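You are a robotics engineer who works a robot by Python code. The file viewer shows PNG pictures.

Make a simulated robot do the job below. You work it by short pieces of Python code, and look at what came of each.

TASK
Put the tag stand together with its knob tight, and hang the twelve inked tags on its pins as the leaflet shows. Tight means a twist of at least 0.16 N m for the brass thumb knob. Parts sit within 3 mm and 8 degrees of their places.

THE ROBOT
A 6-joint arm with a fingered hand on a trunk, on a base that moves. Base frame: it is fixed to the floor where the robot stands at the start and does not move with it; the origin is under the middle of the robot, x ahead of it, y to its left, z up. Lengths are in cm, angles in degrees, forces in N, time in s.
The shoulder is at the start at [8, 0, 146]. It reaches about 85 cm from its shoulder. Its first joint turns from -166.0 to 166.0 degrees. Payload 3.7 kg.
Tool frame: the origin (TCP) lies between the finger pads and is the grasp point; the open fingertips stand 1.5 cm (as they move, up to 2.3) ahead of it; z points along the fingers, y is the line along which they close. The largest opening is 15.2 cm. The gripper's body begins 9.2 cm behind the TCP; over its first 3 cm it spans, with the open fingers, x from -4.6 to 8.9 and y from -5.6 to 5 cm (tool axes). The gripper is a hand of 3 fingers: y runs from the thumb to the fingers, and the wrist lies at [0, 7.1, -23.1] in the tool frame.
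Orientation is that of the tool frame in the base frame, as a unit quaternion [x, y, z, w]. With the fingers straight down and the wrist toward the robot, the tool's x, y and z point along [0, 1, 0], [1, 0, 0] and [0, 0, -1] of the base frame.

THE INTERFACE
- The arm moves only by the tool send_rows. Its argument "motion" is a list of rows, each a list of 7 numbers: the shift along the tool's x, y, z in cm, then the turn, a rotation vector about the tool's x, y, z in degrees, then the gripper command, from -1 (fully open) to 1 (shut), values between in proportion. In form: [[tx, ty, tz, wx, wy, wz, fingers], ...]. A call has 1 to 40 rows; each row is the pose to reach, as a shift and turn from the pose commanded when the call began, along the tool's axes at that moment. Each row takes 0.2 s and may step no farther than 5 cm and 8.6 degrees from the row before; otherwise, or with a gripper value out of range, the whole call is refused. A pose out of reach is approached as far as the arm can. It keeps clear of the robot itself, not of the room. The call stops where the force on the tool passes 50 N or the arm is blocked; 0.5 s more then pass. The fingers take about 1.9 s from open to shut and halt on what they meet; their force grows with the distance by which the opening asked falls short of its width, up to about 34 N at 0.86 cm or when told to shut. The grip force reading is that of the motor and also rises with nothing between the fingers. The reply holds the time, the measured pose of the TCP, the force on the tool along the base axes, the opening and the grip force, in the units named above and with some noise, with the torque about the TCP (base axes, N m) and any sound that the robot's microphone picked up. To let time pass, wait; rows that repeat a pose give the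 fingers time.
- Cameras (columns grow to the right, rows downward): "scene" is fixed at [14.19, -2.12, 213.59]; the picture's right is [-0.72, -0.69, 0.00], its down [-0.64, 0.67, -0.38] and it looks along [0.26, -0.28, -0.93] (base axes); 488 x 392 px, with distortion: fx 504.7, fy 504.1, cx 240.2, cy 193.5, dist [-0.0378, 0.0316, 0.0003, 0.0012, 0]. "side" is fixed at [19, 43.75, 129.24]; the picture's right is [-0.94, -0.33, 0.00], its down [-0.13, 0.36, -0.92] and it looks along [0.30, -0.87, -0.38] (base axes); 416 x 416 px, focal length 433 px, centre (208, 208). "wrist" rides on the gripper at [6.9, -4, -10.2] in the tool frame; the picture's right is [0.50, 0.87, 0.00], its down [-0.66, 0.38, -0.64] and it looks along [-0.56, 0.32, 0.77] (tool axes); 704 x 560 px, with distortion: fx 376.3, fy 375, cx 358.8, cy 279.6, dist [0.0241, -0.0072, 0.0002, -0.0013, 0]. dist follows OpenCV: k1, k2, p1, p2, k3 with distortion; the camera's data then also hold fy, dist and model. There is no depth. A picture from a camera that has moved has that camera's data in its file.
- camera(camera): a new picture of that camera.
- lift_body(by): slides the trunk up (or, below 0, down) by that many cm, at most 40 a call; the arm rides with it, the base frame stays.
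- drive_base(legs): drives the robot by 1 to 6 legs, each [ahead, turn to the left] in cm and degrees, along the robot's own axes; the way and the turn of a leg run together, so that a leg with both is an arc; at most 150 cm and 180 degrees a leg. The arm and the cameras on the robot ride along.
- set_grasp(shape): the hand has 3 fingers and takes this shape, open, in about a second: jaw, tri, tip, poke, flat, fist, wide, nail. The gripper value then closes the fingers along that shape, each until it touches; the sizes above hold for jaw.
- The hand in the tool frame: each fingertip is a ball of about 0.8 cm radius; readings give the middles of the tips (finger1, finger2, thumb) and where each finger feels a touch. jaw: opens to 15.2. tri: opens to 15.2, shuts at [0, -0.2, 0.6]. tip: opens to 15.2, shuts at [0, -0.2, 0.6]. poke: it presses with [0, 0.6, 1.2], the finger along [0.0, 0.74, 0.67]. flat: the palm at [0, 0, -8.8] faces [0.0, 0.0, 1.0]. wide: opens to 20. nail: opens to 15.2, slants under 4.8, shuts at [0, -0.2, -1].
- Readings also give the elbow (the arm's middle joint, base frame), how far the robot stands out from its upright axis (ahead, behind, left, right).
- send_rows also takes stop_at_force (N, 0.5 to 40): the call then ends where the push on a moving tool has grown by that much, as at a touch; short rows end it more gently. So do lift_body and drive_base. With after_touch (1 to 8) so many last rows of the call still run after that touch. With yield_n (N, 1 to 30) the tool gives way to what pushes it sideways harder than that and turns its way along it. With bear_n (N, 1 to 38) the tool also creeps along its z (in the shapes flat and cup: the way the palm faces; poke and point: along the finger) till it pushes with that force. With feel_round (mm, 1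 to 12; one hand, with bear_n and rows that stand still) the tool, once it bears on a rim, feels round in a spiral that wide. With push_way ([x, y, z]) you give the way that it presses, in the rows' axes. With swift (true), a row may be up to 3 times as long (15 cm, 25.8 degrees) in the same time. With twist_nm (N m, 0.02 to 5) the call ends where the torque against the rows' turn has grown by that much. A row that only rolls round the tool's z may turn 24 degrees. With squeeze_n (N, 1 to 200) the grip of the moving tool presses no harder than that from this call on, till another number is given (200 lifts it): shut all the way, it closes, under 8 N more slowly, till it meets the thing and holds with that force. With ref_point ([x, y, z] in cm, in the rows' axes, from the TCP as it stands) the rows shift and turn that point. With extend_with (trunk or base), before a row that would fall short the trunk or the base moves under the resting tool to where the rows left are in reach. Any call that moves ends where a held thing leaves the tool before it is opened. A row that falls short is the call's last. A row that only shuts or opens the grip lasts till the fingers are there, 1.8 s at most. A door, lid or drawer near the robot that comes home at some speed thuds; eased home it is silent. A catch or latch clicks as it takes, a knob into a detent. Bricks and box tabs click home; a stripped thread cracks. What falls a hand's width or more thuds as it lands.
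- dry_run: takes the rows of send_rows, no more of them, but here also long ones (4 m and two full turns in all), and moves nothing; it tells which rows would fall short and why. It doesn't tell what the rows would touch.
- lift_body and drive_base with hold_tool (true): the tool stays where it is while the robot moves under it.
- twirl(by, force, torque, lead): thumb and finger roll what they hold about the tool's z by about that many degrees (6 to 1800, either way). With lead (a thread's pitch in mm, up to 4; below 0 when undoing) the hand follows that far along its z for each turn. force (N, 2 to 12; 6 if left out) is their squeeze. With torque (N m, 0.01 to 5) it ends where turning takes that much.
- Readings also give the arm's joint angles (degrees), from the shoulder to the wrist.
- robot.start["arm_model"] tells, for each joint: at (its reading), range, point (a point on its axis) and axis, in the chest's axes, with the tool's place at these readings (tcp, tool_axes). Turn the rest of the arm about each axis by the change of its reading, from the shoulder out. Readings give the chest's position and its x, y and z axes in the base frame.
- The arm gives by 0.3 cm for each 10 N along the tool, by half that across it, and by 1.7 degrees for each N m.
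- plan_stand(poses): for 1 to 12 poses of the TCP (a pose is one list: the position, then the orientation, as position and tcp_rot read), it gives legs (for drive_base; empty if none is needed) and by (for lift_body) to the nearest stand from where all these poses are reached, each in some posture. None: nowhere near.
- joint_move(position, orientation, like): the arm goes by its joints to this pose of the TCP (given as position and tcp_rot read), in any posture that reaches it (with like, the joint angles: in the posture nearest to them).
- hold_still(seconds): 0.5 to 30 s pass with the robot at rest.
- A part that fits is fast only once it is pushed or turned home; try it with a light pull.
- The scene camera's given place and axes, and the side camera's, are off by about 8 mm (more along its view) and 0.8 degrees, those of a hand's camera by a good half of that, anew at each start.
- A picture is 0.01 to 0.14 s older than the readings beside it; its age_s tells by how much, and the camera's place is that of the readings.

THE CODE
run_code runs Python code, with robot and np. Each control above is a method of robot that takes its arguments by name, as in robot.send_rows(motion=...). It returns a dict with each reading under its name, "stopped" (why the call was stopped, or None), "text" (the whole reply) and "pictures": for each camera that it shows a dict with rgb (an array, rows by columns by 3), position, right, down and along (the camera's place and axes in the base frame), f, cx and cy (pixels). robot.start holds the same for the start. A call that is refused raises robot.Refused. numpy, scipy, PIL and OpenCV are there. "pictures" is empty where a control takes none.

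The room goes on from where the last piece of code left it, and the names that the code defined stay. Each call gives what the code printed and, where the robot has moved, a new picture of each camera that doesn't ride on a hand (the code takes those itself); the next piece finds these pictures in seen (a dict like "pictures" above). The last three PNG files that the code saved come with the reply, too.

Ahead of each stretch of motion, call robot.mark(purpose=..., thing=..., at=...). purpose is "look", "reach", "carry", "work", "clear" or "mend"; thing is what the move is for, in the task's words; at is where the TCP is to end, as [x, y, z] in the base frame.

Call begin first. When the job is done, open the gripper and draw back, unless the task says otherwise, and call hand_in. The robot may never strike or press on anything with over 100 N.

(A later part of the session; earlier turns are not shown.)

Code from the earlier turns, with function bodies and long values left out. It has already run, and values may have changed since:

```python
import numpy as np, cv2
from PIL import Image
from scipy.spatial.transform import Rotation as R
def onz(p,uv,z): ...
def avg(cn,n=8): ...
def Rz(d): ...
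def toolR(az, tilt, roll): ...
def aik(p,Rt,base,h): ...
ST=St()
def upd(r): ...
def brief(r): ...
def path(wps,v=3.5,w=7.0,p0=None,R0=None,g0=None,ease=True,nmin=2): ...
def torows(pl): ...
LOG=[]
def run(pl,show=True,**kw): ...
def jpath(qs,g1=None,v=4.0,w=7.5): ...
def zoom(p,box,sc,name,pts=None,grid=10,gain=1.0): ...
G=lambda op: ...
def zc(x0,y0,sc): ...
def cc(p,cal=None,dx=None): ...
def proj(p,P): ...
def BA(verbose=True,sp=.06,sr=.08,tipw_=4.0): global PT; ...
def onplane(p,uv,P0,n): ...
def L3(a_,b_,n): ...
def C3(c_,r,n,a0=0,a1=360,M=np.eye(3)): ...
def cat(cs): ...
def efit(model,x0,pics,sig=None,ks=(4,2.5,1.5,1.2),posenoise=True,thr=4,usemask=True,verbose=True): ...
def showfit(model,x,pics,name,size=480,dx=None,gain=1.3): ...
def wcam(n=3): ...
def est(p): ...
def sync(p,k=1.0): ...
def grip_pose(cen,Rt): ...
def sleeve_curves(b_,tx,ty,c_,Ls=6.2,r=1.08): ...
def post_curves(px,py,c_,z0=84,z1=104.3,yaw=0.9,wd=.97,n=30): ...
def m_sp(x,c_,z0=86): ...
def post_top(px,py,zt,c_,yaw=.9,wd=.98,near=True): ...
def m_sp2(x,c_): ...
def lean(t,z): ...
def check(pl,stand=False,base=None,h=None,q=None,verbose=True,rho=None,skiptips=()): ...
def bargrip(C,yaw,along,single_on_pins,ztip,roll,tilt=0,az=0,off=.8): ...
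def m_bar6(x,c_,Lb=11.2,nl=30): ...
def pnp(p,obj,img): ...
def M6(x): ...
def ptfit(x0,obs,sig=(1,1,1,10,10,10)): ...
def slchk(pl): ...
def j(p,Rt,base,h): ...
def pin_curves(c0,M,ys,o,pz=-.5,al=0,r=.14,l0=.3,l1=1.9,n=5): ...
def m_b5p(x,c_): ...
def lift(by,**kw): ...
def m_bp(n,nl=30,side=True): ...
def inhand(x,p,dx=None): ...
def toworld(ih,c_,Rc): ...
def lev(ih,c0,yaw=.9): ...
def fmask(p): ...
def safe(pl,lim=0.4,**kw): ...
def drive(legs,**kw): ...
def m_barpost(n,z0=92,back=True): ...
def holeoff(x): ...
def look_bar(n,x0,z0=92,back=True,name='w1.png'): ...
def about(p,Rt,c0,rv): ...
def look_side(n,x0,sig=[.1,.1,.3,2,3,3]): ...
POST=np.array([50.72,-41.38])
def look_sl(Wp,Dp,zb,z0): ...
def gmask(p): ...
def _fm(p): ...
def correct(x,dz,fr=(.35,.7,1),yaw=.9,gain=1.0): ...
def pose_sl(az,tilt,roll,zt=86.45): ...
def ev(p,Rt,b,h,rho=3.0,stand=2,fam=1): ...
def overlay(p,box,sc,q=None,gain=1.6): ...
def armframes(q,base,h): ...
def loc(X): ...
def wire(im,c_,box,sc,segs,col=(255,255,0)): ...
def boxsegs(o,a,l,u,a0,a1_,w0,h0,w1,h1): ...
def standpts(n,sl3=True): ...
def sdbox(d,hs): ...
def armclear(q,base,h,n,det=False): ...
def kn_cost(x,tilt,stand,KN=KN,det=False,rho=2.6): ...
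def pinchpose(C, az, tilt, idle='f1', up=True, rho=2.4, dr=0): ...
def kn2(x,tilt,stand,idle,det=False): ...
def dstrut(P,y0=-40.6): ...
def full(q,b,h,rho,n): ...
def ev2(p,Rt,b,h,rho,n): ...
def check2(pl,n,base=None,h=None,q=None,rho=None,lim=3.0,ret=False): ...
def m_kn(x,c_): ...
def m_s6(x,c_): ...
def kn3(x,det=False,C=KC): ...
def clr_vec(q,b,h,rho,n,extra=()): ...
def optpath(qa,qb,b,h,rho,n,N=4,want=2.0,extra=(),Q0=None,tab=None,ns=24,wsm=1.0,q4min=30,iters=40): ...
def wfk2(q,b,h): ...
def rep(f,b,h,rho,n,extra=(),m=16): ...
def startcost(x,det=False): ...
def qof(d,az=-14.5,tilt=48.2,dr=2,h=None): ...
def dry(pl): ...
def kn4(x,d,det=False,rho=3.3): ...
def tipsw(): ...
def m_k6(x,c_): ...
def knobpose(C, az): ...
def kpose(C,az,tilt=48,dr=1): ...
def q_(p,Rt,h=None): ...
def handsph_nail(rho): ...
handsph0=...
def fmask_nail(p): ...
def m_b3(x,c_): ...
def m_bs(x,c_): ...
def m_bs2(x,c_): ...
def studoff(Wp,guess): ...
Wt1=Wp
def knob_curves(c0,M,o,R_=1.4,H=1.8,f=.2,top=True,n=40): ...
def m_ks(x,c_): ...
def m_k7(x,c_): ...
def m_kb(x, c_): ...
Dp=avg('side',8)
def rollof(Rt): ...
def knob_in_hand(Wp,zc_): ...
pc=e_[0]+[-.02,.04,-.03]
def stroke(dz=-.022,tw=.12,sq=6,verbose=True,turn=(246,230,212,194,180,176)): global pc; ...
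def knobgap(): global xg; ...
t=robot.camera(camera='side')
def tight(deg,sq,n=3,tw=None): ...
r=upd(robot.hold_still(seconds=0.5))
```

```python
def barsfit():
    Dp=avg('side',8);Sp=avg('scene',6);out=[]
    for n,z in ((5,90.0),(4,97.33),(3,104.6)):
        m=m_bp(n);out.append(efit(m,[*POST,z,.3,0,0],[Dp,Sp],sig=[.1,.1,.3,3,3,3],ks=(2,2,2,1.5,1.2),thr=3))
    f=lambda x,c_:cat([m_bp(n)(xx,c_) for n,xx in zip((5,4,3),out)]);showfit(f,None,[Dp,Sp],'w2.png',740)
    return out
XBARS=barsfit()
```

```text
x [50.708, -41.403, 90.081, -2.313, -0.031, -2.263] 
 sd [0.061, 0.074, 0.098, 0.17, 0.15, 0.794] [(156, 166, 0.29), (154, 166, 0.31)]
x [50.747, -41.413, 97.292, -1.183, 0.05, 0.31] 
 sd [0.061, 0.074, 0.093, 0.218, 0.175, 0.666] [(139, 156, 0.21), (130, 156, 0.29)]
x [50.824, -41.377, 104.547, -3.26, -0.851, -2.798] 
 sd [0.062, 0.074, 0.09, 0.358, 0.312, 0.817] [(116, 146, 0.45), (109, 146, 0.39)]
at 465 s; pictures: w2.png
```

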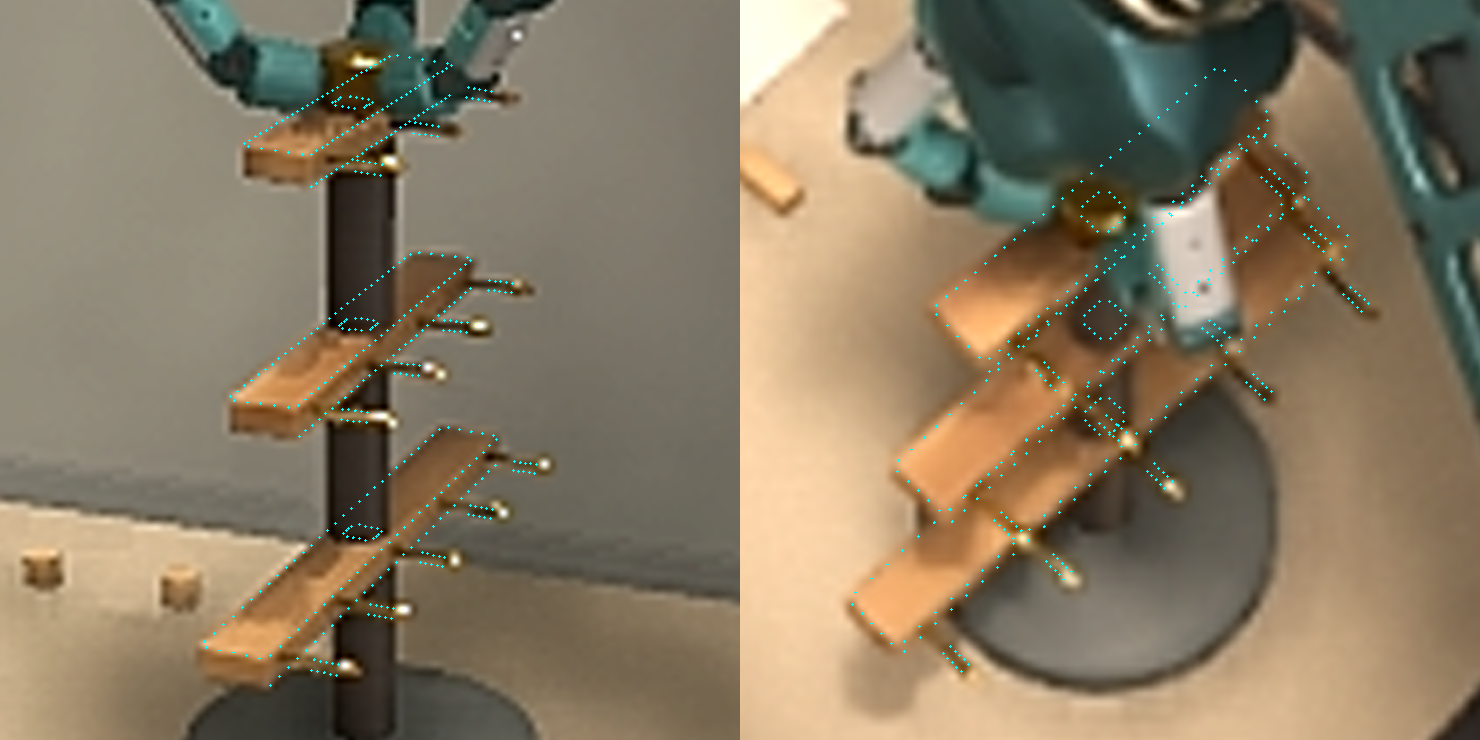

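```python
r=run([(ST.cp,ST.cR,1)],squeeze_n=20,show=False)
r=tight(6,20,3,tw=.07)
r=upd(robot.hold_still(seconds=0.5));print(r['moment'],r['grasp_force'],r['text'].split('\n')[-2:])
XBARS=barsfit()
```

```text
466.6 None 212.4 [-0.6, -1.1, -0.1] [0.06, 0.0, 0.24] 20.2 [[1.56, 0.97, -1.14], [-1.69, 1.02, -0.95], [-0.03, -1.87, -1.08]] []
[0.1, -0.02, 0.21] 20.1 ['chest position: [-3.94, -27.12, 146.87]', 'chest axes: [[0.9943, -0.1071, -0.0002], [0.1071, 0.9943, 0.0], [0.0002, -0.0001, 1.0]]']
x [50.69, -41.41, 90.095, -2.787, 0.039, -1.999] 
 sd [0.061, 0.074, 0.098, 0.17, 0.15, 0.789] [(154, 166, 0.24), (151, 166, 0.35)]
x [50.74, -41.388, 97.278, -1.74, -0.108, 0.026] 
 sd [0.061, 0.074, 0.093, 0.207, 0.168, 0.665] [(137, 156, 0.2), (132, 156, 0.32)]
x [50.785, -41.354, 104.516, -3.87, -0.355, -1.784] 
 sd [0.062, 0.074, 0.09, 0.355, 0.284, 0.759] [(122, 146, 0.39), (104, 146, 0.3)]
at 467 s; pictures: scene, side, w2.png
```

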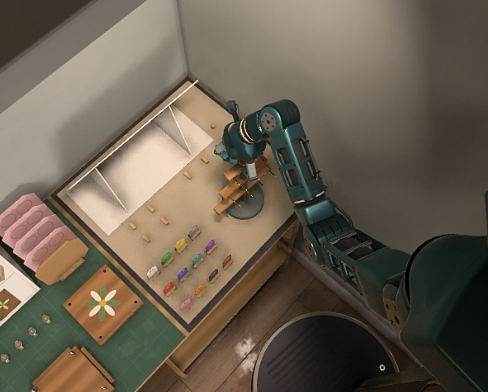

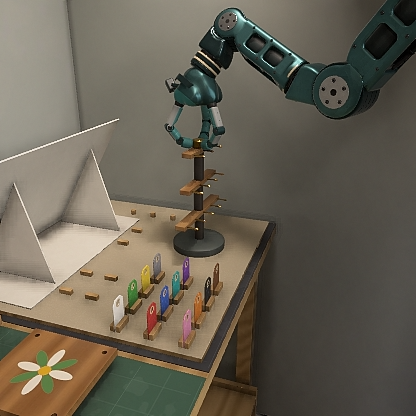

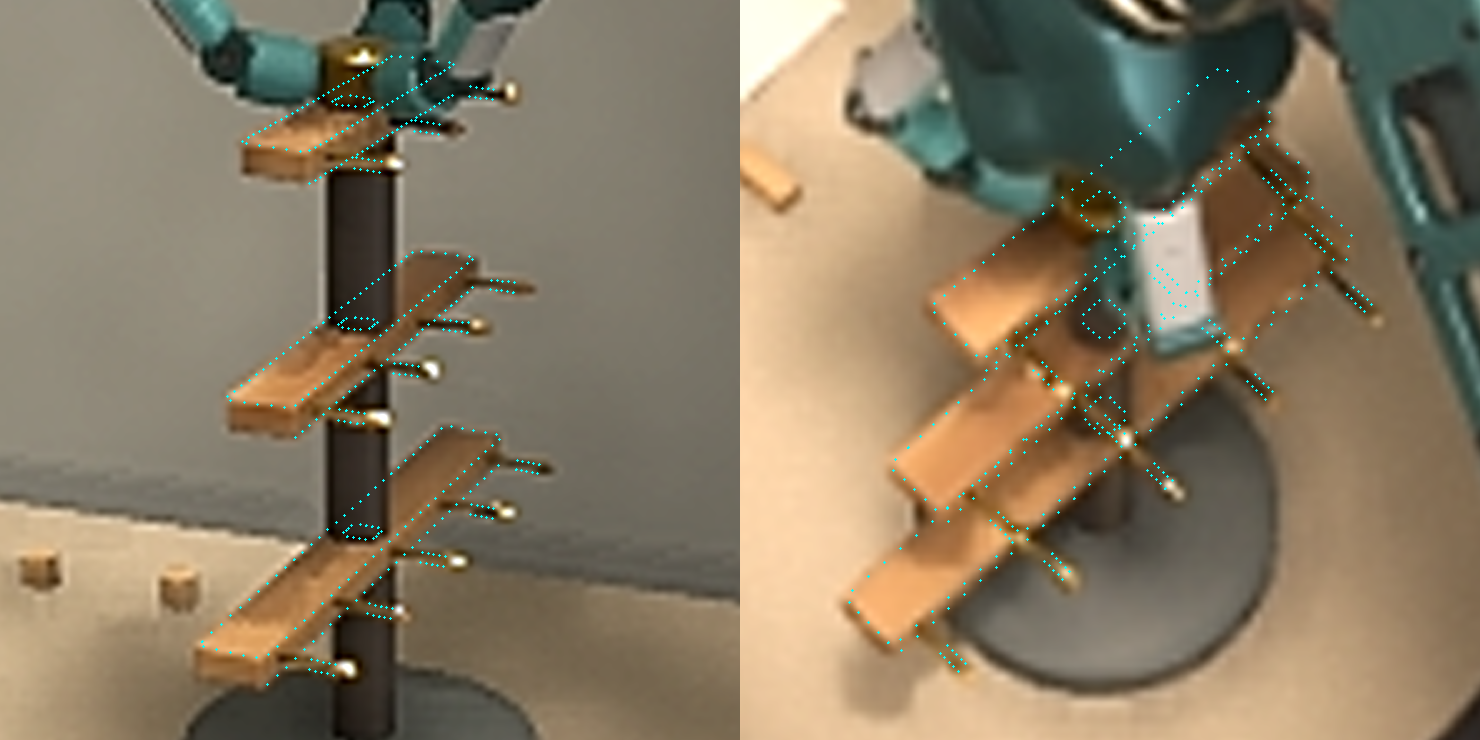

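```python
robot.mark(purpose='clear',thing='brass thumb knob',at=[49,-39,110])
p0=ST.cp.copy();R0_=ST.cR.copy()
pl=[(p0,R0_,G(3.2)),(p0,R0_,G(3.8))]+path([(p0+[0,0,2.6],R0_,G(4.0)),(p0+[-1,4,6],toolR(0,6,215),G(4.0))],v=2.0,p0=p0,g0=G(3.8))
ok=check2(pl[2:],3);assert ok
r=run(pl,squeeze_n=6)
XBARS=barsfit()
zoom(Wt1,(385,285,545,535),5,'w1.png',gain=1.5);None
```

```text
6 rows; qmin [ 14.  27.   0.  90.  32. -99. 134.] qmax [ 17.  30.   0. 106.  34. -93. 140.] end [ 14.  27.   0. 106.  34. -99. 140.] 
   {'post': (1.3, 39, 0), 'bars': (1.1, 30, 0)}
{'stopped': None, 'time_s': 470.2, 'position': [50.02, -37.35, 110.77], 'contact_force': [0.5, -0.2, 0.7], 'moment': [-0.03, -0.01, 0.02], 'opening': 3.86, 'grasp_force': 0.1, 'fingertips': [[2.39, 1.37, -1.04], [-2.37, 1.39, -1.09], [0.05, -2.85, -1.0]], 'joint angles': [13.2, 27.2, 0.0, 105.4, 33.5, -98.9, 139.6], 'chest position': [-3.95, -27.12, 146.87]}
    joints allow a turn about the tool's z of: [30.0, -30.0]
  err [0.12 0.08 0.02] [-0.36  0.11  0.16]
x [50.684, -41.397, 90.07, -2.44, -0.101, -1.806] 
 sd [0.061, 0.074, 0.098, 0.168, 0.149, 0.796] [(148, 166, 0.26), (153, 166, 0.33)]
x [50.756, -41.36, 97.252, -1.787, -0.35, 1.798] 
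 sd [0.061, 0.074, 0.093, 0.224, 0.173, 0.656] [(139, 156, 0.14), (123, 156, 0.29)]
x [50.744, -41.388, 104.584, -2.72, 0.695, -1.283] 
 sd [0.062, 0.074, 0.09, 0.343, 0.239, 0.687] [(123, 146, 0.2), (103, 146, 0.34)]
at 470 s; pictures: scene, side, w2.png, w1.png
```

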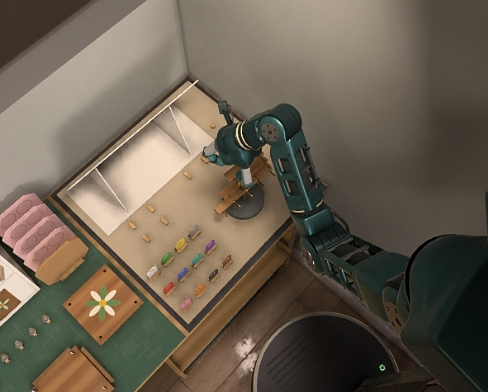

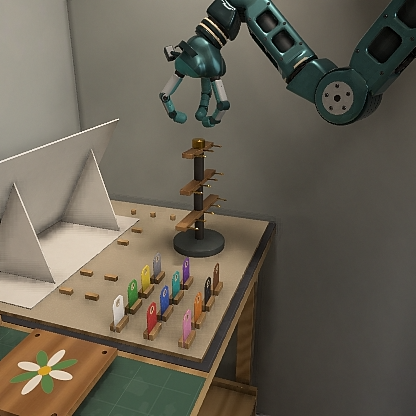

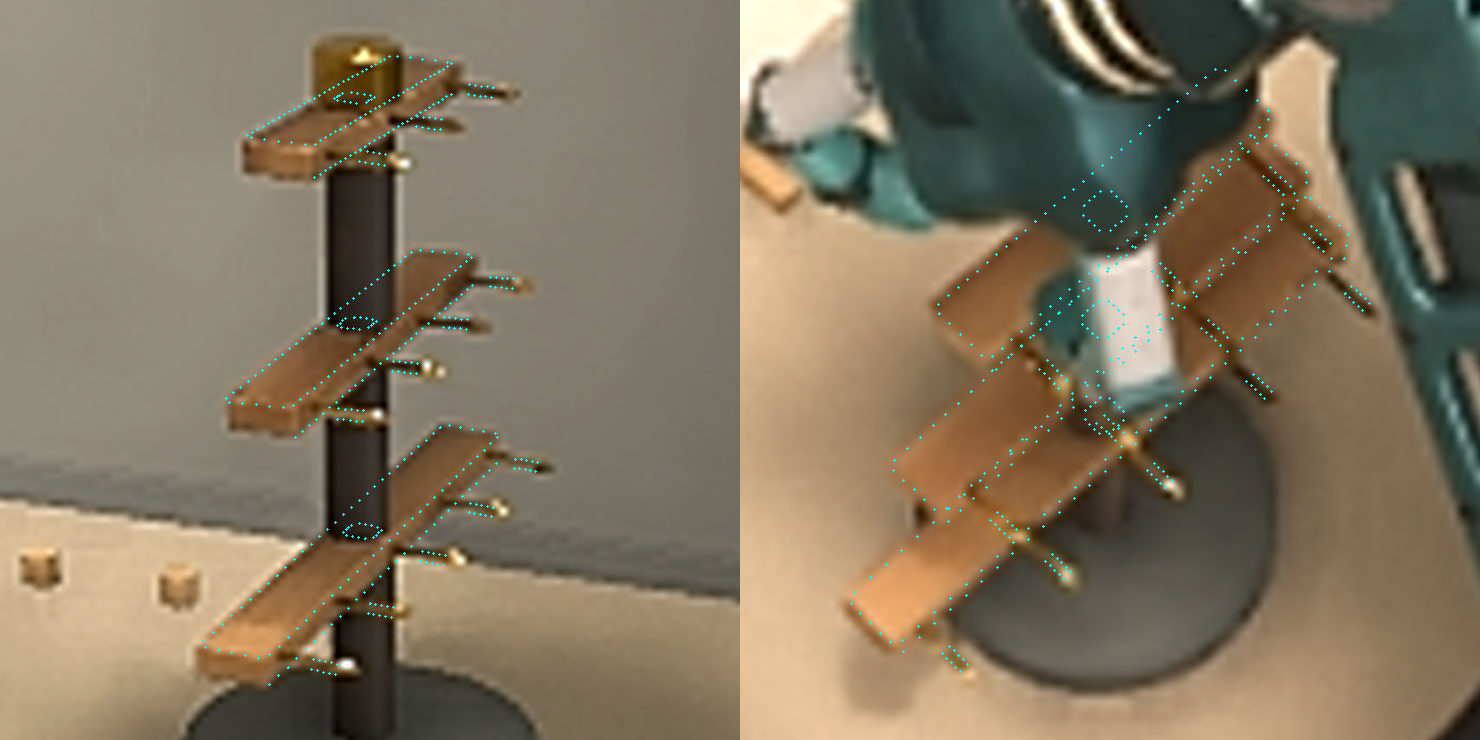

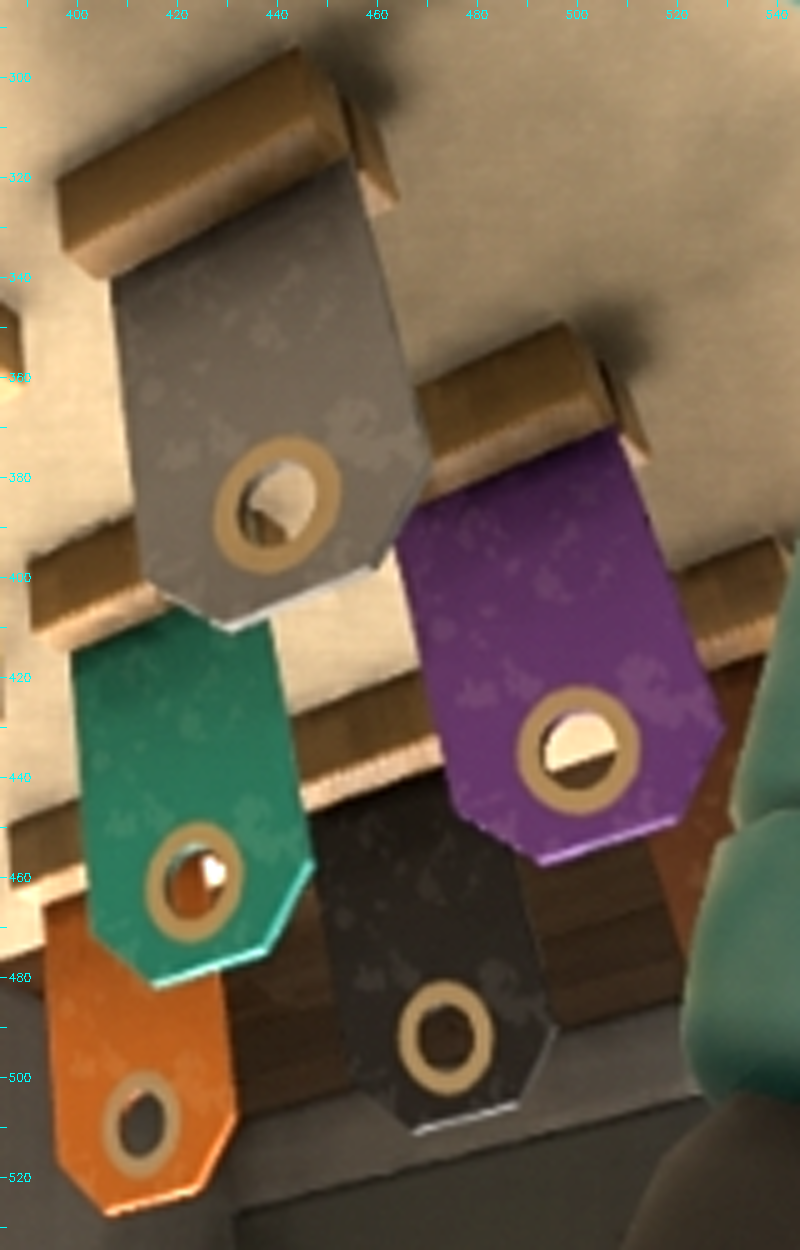

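```python
z5=zc(385,285,5);c_=cc(Wt1)
def onx(c_,uv,x0,y0): 
    n=Rz(.9)@[1,0,0];return onplane(c_,uv,np.array([x0,y0,0]),n)
print({k:np.round(v,2) for k,v in PT.items()})
for nm,pts in (('grey',[(110,279),(352,156),(139,578),(432,463),(226,623),(381,566),(278,505),(238,515),(318,492),(286,459),(268,549),(214,525),(342,485)]),('purple',[(618,428),(451,806),(725,727),(540,858),(677,816),(579,751),(541,757),(618,745),(582,710),(576,792),(517,760),(640,742)])):
    P_=np.array([onx(c_,z5(*v),PT[nm][0]+.07,PT[nm][1]) for v in pts]);print(nm);print((P_[:,1:]-[PT[nm][1],81.05]).round(2).tolist())
print([onz(c_,z5(*v),82.05).round(2) for v in ((66,243),(110,279),(322,115),(352,156),(397,208),(364,170))])
zoom(Dp,(105,245,235,355),10,'d.png',gain=1.3);None
```

```text
{'bA': array([ 67.77, -42.52,  81.87]), 'bB': array([ 67.68, -35.54,  81.89]), 'black': array([ 40.86, -19.3 ,  85.74]), 'blue': array([ 47.01, -14.06,  85.79]), 'brown': array([ 41.01, -24.48,  85.73]), 'ec': array([ 70.5 , -49.44,  81.32]), 'et': array([ 74.44, -49.39, 107.63]), 'fh': array([50.82, -0.43, 82.85]), 'fl': array([56.86,  5.77, 82.9 ]), 'green': array([ 53.22, -13.97,  85.82]), 'grey': array([ 53.34, -24.41,  85.74]), 'h3': array([ 46.94, -55.87,  81.92]), 'h4': array([ 62.2 , -17.7 ,  83.12]), 'h5': array([ 67.86, -17.59,  83.1 ]), 'knob': array([ 81.11, -52.8 ,  82.7 ]), 'mc': array([ 38.12, -60.02,  80.92]), 'orange': array([ 40.76, -14.12,  85.73]), 'pink': array([40.73, -8.94, 85.79]), 'purple': array([ 47.17, -24.43,  85.76]), 'red': array([46.93, -8.86, 85.81]), 'slf': array([ 73.85, -52.39,  87.46]), 'slm': array([ 68.21, -52.56,  87.31]), 'sln': array([ 62.42, -52.64,  87.25]), 'stud': array([ 50.62, -41.33, 105.17]), 'teal': array([ 47.03, -19.21,  85.75]), 'white': array([53.13, -8.84, 85.8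 ]), 'yellow': array([ 53.32, -19.26,  85.88])}
grey
[[1.73, 0.91], [-1.52, 0.95], [1.8, 4.79], [-1.5, 4.92], [0.9, 5.64], [-0.78, 5.71], [0.13, 4.66], [0.58, 4.58], [-0.32, 4.71], [-0.05, 4.21], [0.32, 5.07], [0.86, 4.58], [-0.58, 4.75]]
purple
[[-1.61, 1.07], [1.69, 4.81], [-1.6, 4.96], [0.81, 5.67], [-0.8, 5.69], [0.03, 4.69], [0.48, 4.62], [-0.42, 4.77], [-0.14, 4.26], [0.2, 5.11], [0.77, 4.56], [-0.66, 4.82]]
[array([ 54.3 , -22.71,  82.05]), array([ 53.47, -22.74,  82.05]), array([ 54.23, -26.02,  82.05]), array([ 53.48, -25.95,  82.05]), array([ 52.44, -25.91,  82.05]), array([ 53.21, -25.94,  82.05])]
at 470 s; pictures: d.png
```

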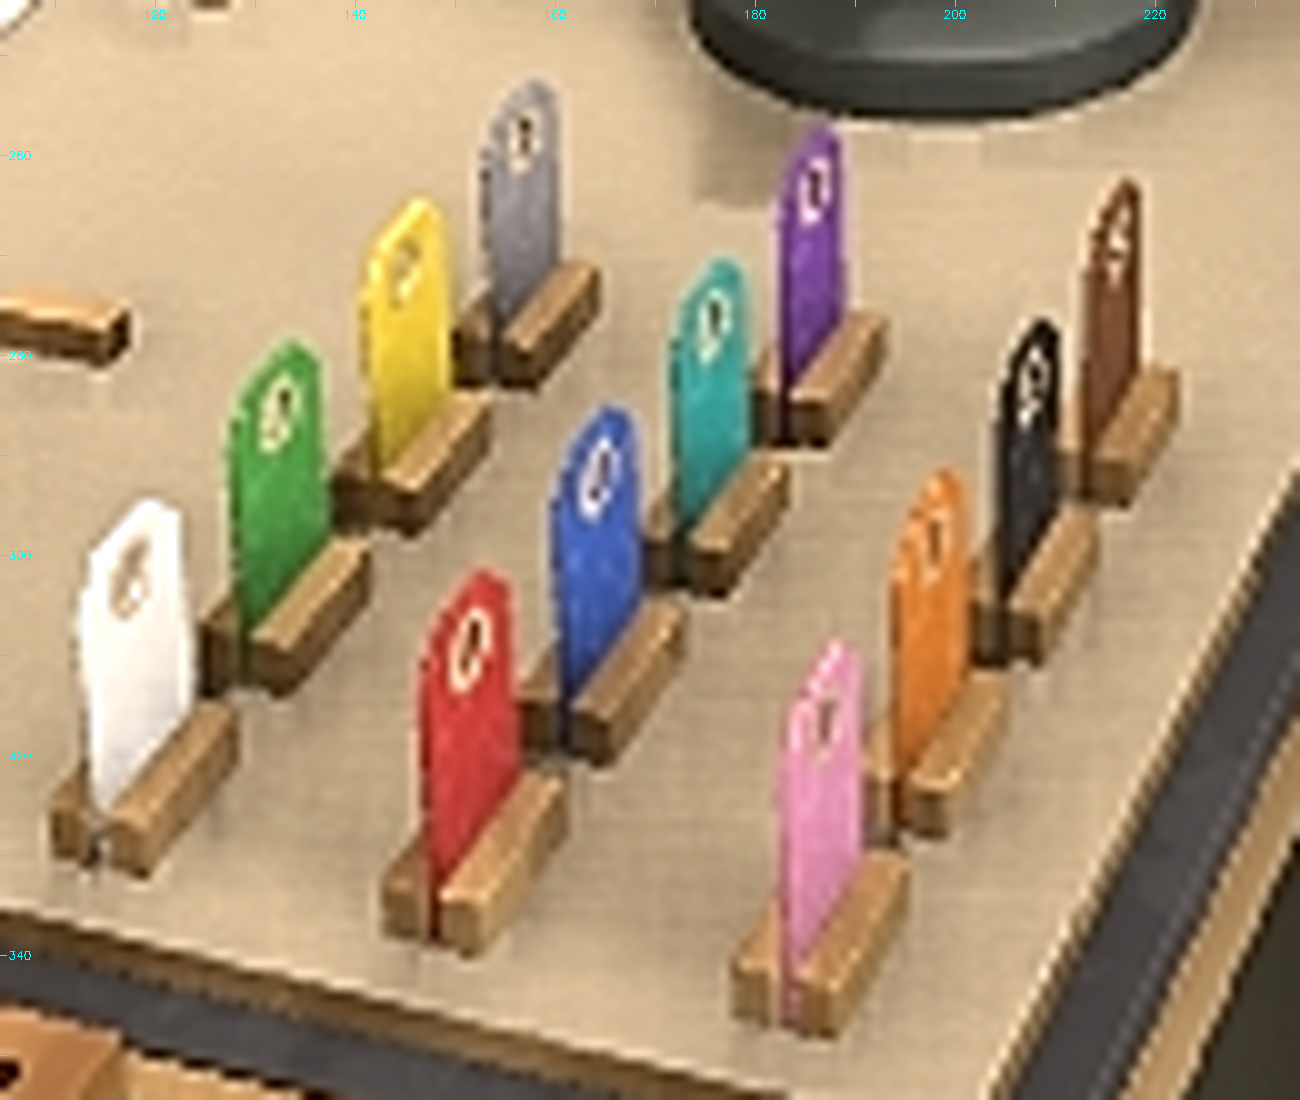

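```python
handsph=handsph0
ORDER=['pink','orange','black','brown','red','blue','purple','white','green','teal','yellow','grey']
PINOF=dict(red=(0,0),orange=(0,1),yellow=(0,2),green=(0,3),teal=(0,4),blue=(1,0),purple=(1,1),pink=(1,2),brown=(1,3),black=(2,0),grey=(2,1),white=(2,2))
BARS=[np.array([50.70,-41.40,90.04,-2.5,0,0]),np.array([50.74,-41.38,97.3,-1.8,0,0]),np.array([50.74,-41.39,104.6,-3.0,0,0])]
def pinpt(nm,d,B=None):
    k,i=PINOF[nm];n=5-k;x=BARS[k] if B is None else B
    return x[:3]+M6(x)@np.array([-1.1-d,((n-1)/2-i)*4.4,-.5])
def tagpose(C,yaw,rho=2.67,tilt=45): return pinchpose(C,yaw,tilt,'f1',up=False,rho=rho)
b=ST.base
for h in (122,127,132):
    qs=[];cl=[]
    for nm in ORDER:
        for C,yw in ((PT[nm],.9),(pinpt(nm,1),-2.5),(pinpt(nm,4),-2.5)):
            p,Rt=tagpose(C,yw);s=[q for q in aik(p,Rt,b,h) if q[5]<0 and abs(q[0])<90]
            if not s: print('none',nm,h);continue
            qs.append(s[0]);d_,_=full(s[0],b,h,2.9,3);cl.append([d_[k] for k in('wall','table2','fore','elbow')])
    qs=np.array(qs);print(h,qs.min(0).round(0),qs.max(0).round(0),np.min(cl,0))
for nm in ('brown','pink','black'):
    p,Rt=tagpose(PT[nm],.9);p=p+[0,0,ST.h-127]
    ps=robot.plan_stand(poses=[[float(v) for v in np.r_[p,R.from_matrix(Rt).as_quat()]]]);print(nm,ps['text'].replace('\n',' '))
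```

```text
none black 122
none blue 122
none white 122
none grey 122
122 [ -63.  -14.    0.  100.  -75. -101. -137.] [ 29.  25.   0. 147.  -4. -60. -80.] [ 3.9 -0.3 14.8 21.1]
none black 127
none grey 127
127 [ -63.  -17.    0.   92.  -73.  -98. -136.] [ 29.  16.   0. 145.  -4. -48. -70.] [ 3.9  2.  15.  26. ]
132 [ -63.  -18.    0.   82.  -72.  -95. -135.] [ 29.  14.   0. 144.  -5. -37. -59.] [ 3.9  2.  15.1 30.3]
brown legs: [] by: 0.0
pink legs: [] by: 0.0
black legs: [] by: 0.0
at 470 s; pictures: scene, side
```

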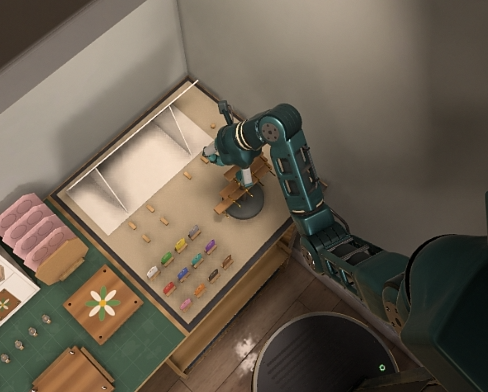

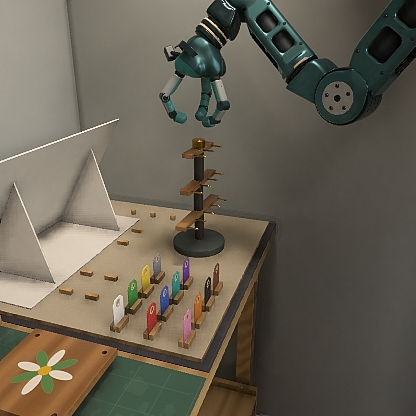

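```python
Wr=[p for p in LOG if abs(p['tp'][2]-105.65)<.02 and abs(p['tp'][0]-50.78)<.02][-1]
zoom(Wr,(240,270,500,560),4,'w1.png',gain=2.5)
c_=cc(Wr);print([onz(c_,v,0).round(1) for v in ((396,326),(392,335),(370,330))])
for bb in ((-13,-26.2,-6.2),(-13,-27,0),(-16,-26,-6.2)):
  for h in (124,130,136):
    qs=[]
    for nm in ORDER:
        for C,yw in ((PT[nm],.9),(pinpt(nm,1),-2.5),(pinpt(nm,4),-2.5)):
            p,Rt=tagpose(C,yw);s=[q for q in aik(p,Rt,bb,h) if q[5]<0 and abs(q[0])<90]
            if not s: print('none',nm,h);continue
            qs.append(s[0])
    qs=np.array(qs);print(bb,h,qs.min(0).round(0),qs.max(0).round(0))
```

```text
[array([-67.4, -58.6,   0. ]), array([-73.5, -57.2,   0. ]), array([-70.2, -46.9,   0. ])]
(-13, -26.2, -6.2) 124 [ -49.   -2.    0.   79.  -68.  -89. -132.] [ 21.  30.   0. 132. -13. -51. -73.]
(-13, -26.2, -6.2) 130 [ -49.   -4.    0.   66.  -69.  -83. -129.] [ 21.  27.   0. 128. -16. -40. -61.]
(-13, -26.2, -6.2) 136 [ -49.   -4.    0.   47.  -75.  -79. -124.] [ 21.  30.   0. 121. -19. -28. -44.]
(-13, -27, 0) 124 [ -43.   -2.    0.   79.  -68.  -89. -132.] [ 28.  30.   0. 132. -13. -51. -73.]
(-13, -27, 0) 130 [ -43.   -4.    0.   67.  -69.  -83. -129.] [ 28.  27.   0. 128. -16. -39. -61.]
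(-13, -27, 0) 136 [ -43.   -5.    0.   48.  -75.  -79. -124.] [ 28.  30.   0. 121. -19. -28. -44.]
(-16, -26, -6.2) 124 [ -46.    3.    0.   70.  -67.  -86. -131.] [ 20.  33.   0. 125. -15. -49. -70.]
(-16, -26, -6.2) 130 [ -46.    0.    0.   57.  -70.  -79. -127.] [ 20.  32.   0. 121. -18. -38. -57.]
(-16, -26, -6.2) 136 [ -46.    0.    0.   31.  -80.  -75. -122.] [ 20.  39.   0. 115. -21. -27. -36.]
at 470 s; pictures: w1.png
```

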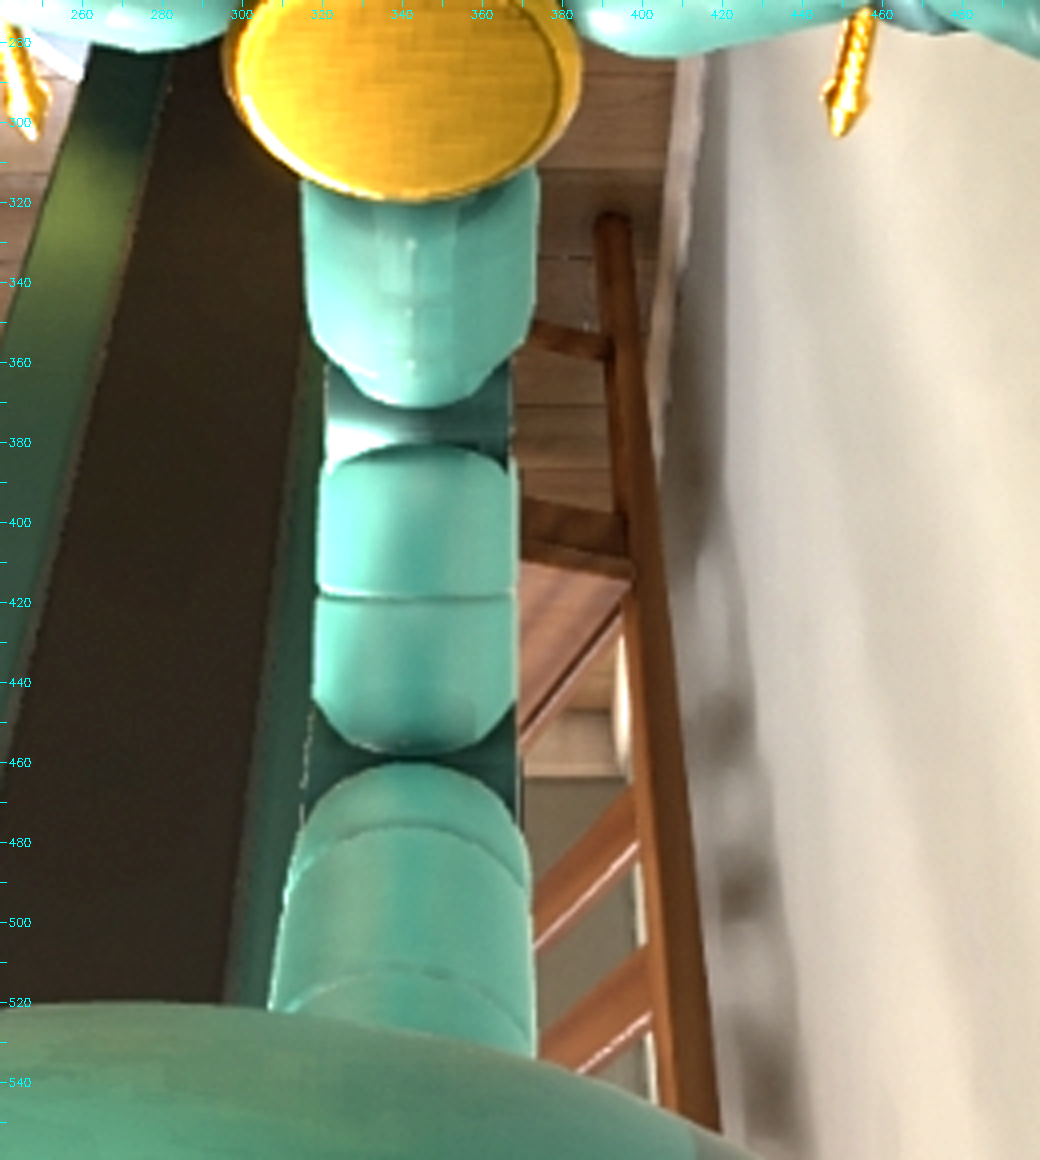

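```python
robot.mark(purpose='reach',thing='pink tag',at=[40.0,-8.9,84.8])
r=drive([[-9,0]])
r=upd(robot.set_grasp(shape='jaw'));ST.g=-1;brief(r)
b=ST.base;HT=128.0
pP,RP=tagpose(PT['pink']+[-1.2,0,3.2+ST.h-HT],.9,rho=3.0)
qP=[q for q in aik(pP,RP,b,ST.h) if q[5]<0 and abs(q[0])<90][0];print(qP.round(0))
pl=jpath([qP],g1=G(4.5),v=4.0,w=8.0);pl=[(p,Rt,min(G(4.5),-1+.2*(i+1))) for i,(p,Rt,g) in enumerate(pl)]
ok=check2(pl,3,lim=8);print(np.array([p for p,_,_ in pl])[::3].round(0).tolist());dry(pl)
```

```text
drive None [-13.45 -26.18  -6.09] [ 40.68 -36.39 110.84] 146.91 471.9
{'stopped': None, 'time_s': 472.8, 'position': [40.86, -36.33, 110.75], 'contact_force': [0.9, 0.0, -0.9], 'moment': [-0.01, 0.0, -0.01], 'opening': 14.42, 'grasp_force': 0.1, 'fingertips': [[7.2, 4.16, 0.66], [-7.24, 4.23, 0.71], [0.05, -8.39, 0.58]], 'joint angles': [13.3, 27.2, 0.0, 105.3, 33.6, -98.9, 139.6], 'chest position': [-13.21, -26.23, 146.8]}
[-51.   9.   0. 105. -69. -88. -76.]
36 rows; qmin [-51.   9.   0. 105. -69. -99. -76.] qmax [ 13.  27.   0. 106.  32. -88. 137.] end [-51.   9.   0. 105. -69. -88. -76.] 
   {'post': (6.3, 30, 6), 'bars': (4.0, 48, 5)}
[[41.0, -37.0, 111.0], [43.0, -37.0, 110.0], [45.0, -37.0, 110.0], [47.0, -36.0, 111.0], [49.0, -33.0, 112.0], [50.0, -29.0, 113.0], [50.0, -24.0, 114.0], [49.0, -19.0, 113.0], [48.0, -15.0, 112.0], [45.0, -12.0, 110.0], [42.0, -9.0, 109.0], [39.0, -9.0, 107.0]]
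would fall short: row 24, 25, 26, 27, 28, 29, 30, 31, 32, 33, 34, 35, 36 (row 24: joint 6 at its end (1 is at the shoulder); short by 0.9 cm and 160.0 degrees; another posture of the arm reaches the last pose; with extend_with the robot looks for a place from which the rows are in reach)
fingertips at the last pose, as now bent (base frame): [[32.5, -9.0, 100.8], [41.4, -1.6, 109.8], [41.6, -16.2, 109.8]]
at 473 s; pictures: scene, side
```

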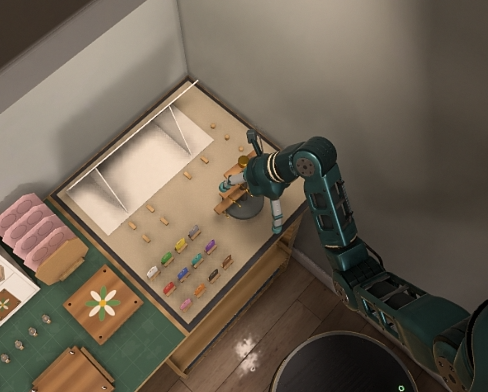

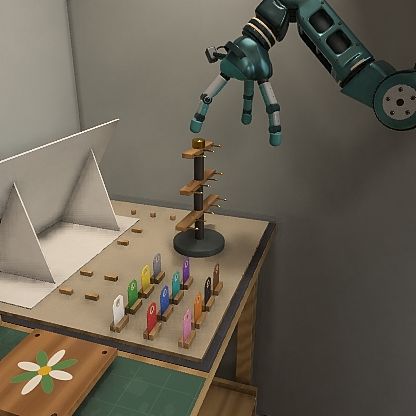

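```python
if 'torows0' not in globals(): torows0=torows
def torows(pl):
    rows=np.array(torows0(pl),float);prev=np.zeros(3)
    for r_ in rows:
        rv=r_[3:6];n=np.linalg.norm(rv)
        if n>1e-6:
            alt=rv*(1-360/n)
            if np.linalg.norm(alt-prev)<np.linalg.norm(rv-prev): r_[3:6]=alt
        prev=r_[3:6].copy()
    return rows
rows=torows(pl);print(np.linalg.norm(np.diff(rows[:,3:6],axis=0),axis=1).round(1));dry(pl)
```

```text
[ 5.9  7.9  7.9  7.9  7.9  7.9  7.9  7.9  7.9  7.9  7.9  7.9  7.9  7.9
  8.   8.   8.   8.   8.   8.1  8.1  8.2  8.3  8.4  8.6  8.8  9.   9.4
  9.9 10.5 11.4 12.4 13.7 11.4  5.6]
every row is in reach
fingertips at the last pose, as now bent (base frame): [[32.5, -9.0, 100.8], [41.4, -1.6, 109.8], [41.6, -16.2, 109.8]]
at 473 s; pictures: scene, side
```

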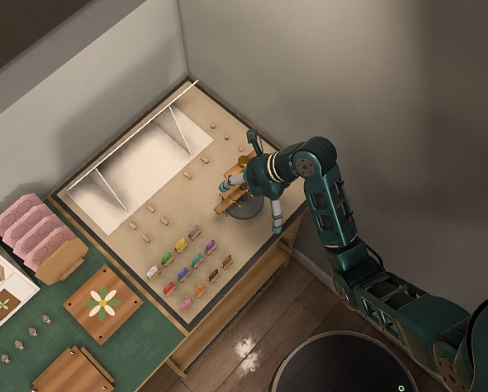

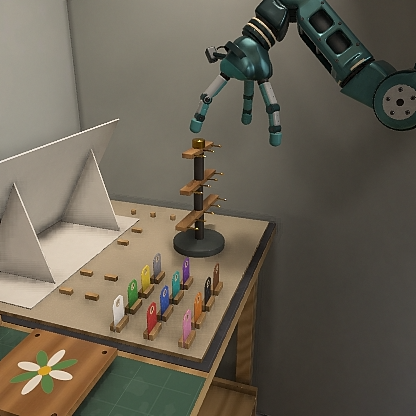

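```python
ST.cp=ST.p.copy()
try:
    r=run(pl)
except robot.Refused as e:
    print('refused',e);r=run(pl[:20]);assert not r['stopped'];r=run(pl[20:])
assert not r['stopped']
r=lift(HT-ST.h)
Wp=wcam(4);Image.fromarray(Wp['rgb']).save('w1.png');Dp=avg('side',6);print(tipsw().round(2))
u=proj(cc(Dp),ST.p[None])[0].astype(int);zoom(Dp,(u[0]-45,u[1]-55,u[0]+65,u[1]+45),8,'d.png',gain=1.5);None
```

```text
{'stopped': None, 'time_s': 480.4, 'position': [37.93, -9.08, 107.37], 'contact_force': [0.3, -0.3, 0.1], 'moment': [-0.01, 0.0, 0.0], 'opening': 4.53, 'grasp_force': 0.1, 'fingertips': [[2.7, 1.51, 0.57], [-2.66, 1.58, 0.64], [0.02, -3.1, 0.59]], 'joint angles': [-50.2, 9.0, 0.0, 105.1, -68.5, -88.1, -76.2], 'chest position': [-13.32, -26.09, 146.83]}
    joints allow a turn about the tool's z of: [50.0, -80.0]
  err [-0.12 -0.14  0.23] [0.25 0.38 0.16]
lift None 128.12 [38.01 -8.99 88.39] [-0.04 -0.05 -0.04]
[[ 36.22  -9.06  85.8 ]
 [ 39.49  -6.27  89.  ]
 [ 39.55 -11.66  89.05]]
at 483 s; pictures: scene, side, w1.png, d.png
```

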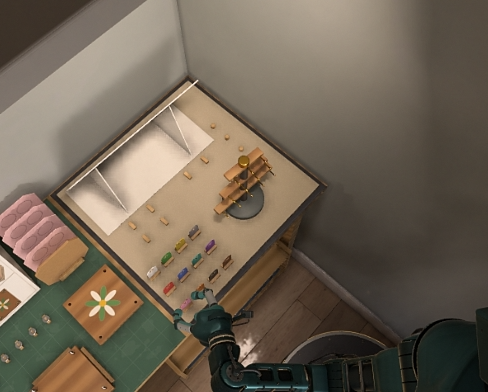

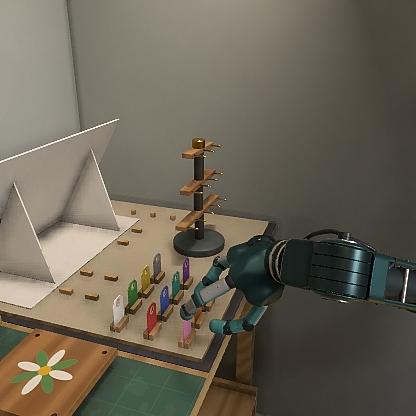

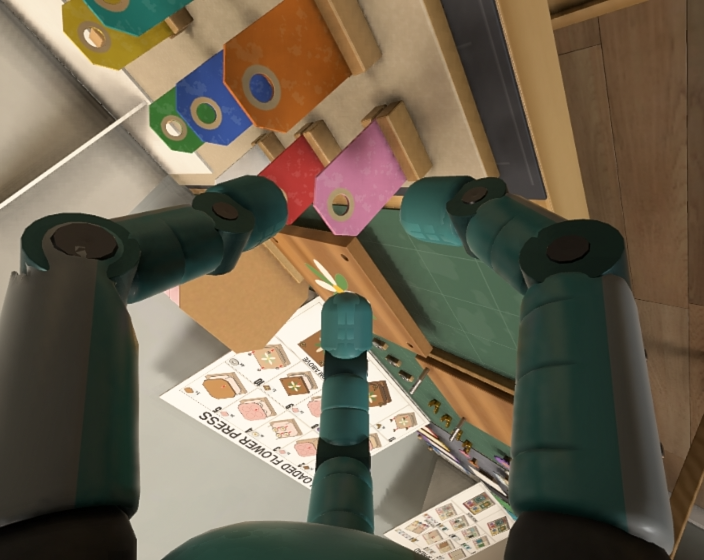

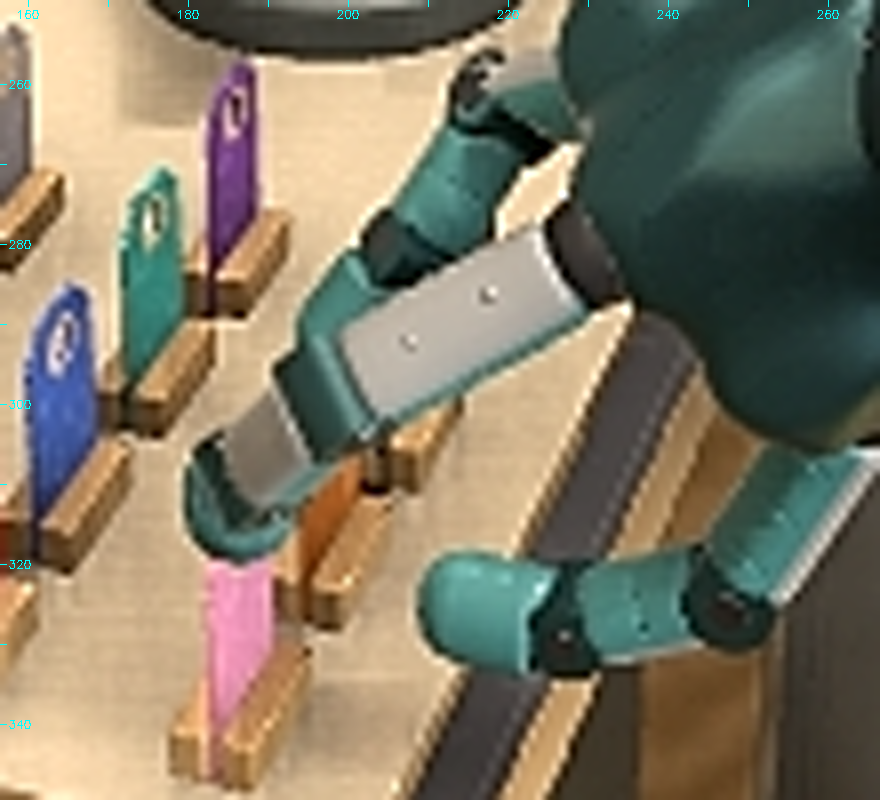

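```python
TW,TH,TC,TZ=3.3,5.7,.82,4.68   # width, height, chamfer, hole height
def tagM(x): return Rz(x[3])@R.from_rotvec(np.radians([x[4],x[5],0])).as_matrix()
def tag_curves(x,o,zlow=1.1,th=.16,W=None,ring=True,n=14):
    # x: hole centre (mid plane), yaw, swing about x, pitch about y ; front face toward -x
    W=TW if W is None else W;c0=np.array(x[:3]);M=tagM(x);d=M.T@(o-c0);sx=np.sign(d[0])*th/2
    pts=[(W/2,zlow-TZ),(W/2,TH-TC-TZ),(W/2-TC,TH-TZ),(-W/2+TC,TH-TZ),(-W/2,TH-TC-TZ),(-W/2,zlow-TZ)]
    if zlow<.05: pts=pts+[pts[0]]
    cs=[]
    for (y0,z0),(y1,z1) in zip(pts[:-1],pts[1:]):
        nn=np.array([z1-z0,-(y1-y0)]);vis=(d[1]-y0)*nn[0]+(d[2]-z0)*nn[1]>0;xx=-sx if vis else sx
        L_=np.hypot(y1-y0,z1-z0);a_=np.array([xx,y0,z0]);b_=np.array([xx,y1,z1]);e=(b_-a_)/L_*.12
        cs.append(L3(c0+M@(a_+e),c0+M@(b_-e),max(4,int(n*L_/3.5))))
    if ring:
        Mx=M@np.array([[0,0,1.],[1,0,0],[0,1,0]])
        cs+=[C3(c0+M@[sx,0,0],.725,24,M=Mx),C3(c0+M@[sx,0,0],.45,16,M=Mx)]
    return cat(cs)
def m_tag(x,c_): return tag_curves(x,c_['position'])
xs_=[]
for nm in ('pink','orange'):
    xt=efit(lambda x,c_:tag_curves(x,c_['position'],W=x[6]),[*PT[nm][:2],85.74,.9,0,0,3.3],[Wp],sig=[.3,.3,.04,2,1,3,.1],ks=(6,4,3,2,1.5,1.2),thr=3);xs_.append(xt)
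showfit(lambda x,c_:cat([tag_curves(x_,c_['position'],W=x_[6]) for x_ in xs_]),None,[Wp],'w1.png',900,dx=efit.dx)
def capsule_pts(tip,an,al,a,bb,r,Lc=1.3):
    rad=np.array([np.cos(np.radians(an)),np.sin(np.radians(an)),0]);ld=-np.cos(np.radians(al))*np.array([0,0,1.])+np.sin(np.radians(al))*rad;do=np.cos(np.radians(al))*rad+np.sin(np.radians(al))*np.array([0,0,1.])
    return [np.array(tip)+ld*(a+s)+do*bb for s in np.linspace(0,Lc,4)]
e_=est(Wp);ims=[]
for p,box,sc in ((Dp,(195,305,255,345),12),(Wp,(170,150,530,390),2)):
    im=zoom(p,box,sc,None,gain=1.5);c_=cc(p)
    for tip,an in zip(ST.r['fingertips'],(30,150,270)):
        for k,cpt in enumerate([np.array(tip)]+capsule_pts(tip,an,45,.3,.1,1.05)):
            X=e_[0]+e_[1]@cpt;u=proj(c_,X[None])[0];dd=(X-c_['position'])@np.array(c_['along'])
            cv2.circle(im,(int((u[0]-box[0]+.5)*sc),int((u[1]-box[1]+.5)*sc)),int((1.02 if k else .03)*c_['f']/dd*sc),(255,255,0),1)
    ims.append(im)
Image.fromarray(np.hstack(ims)).save('d.png')
```

```text
x [41.111, -8.834, 85.733, 0.256, 0.392, -0.701, 3.29] 
 sd [0.094, 0.072, 0.036, 0.811, 0.405, 0.832, 0.024] [(81, 84, 0.1)]
x [41.119, -14.14, 85.742, 1.012, -0.166, -0.317, 3.242] 
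 sd [0.089, 0.063, 0.035, 0.855, 0.207, 0.946, 0.015] [(78, 84, 0.08)]
at 483 s; pictures: w1.png, d.png
```

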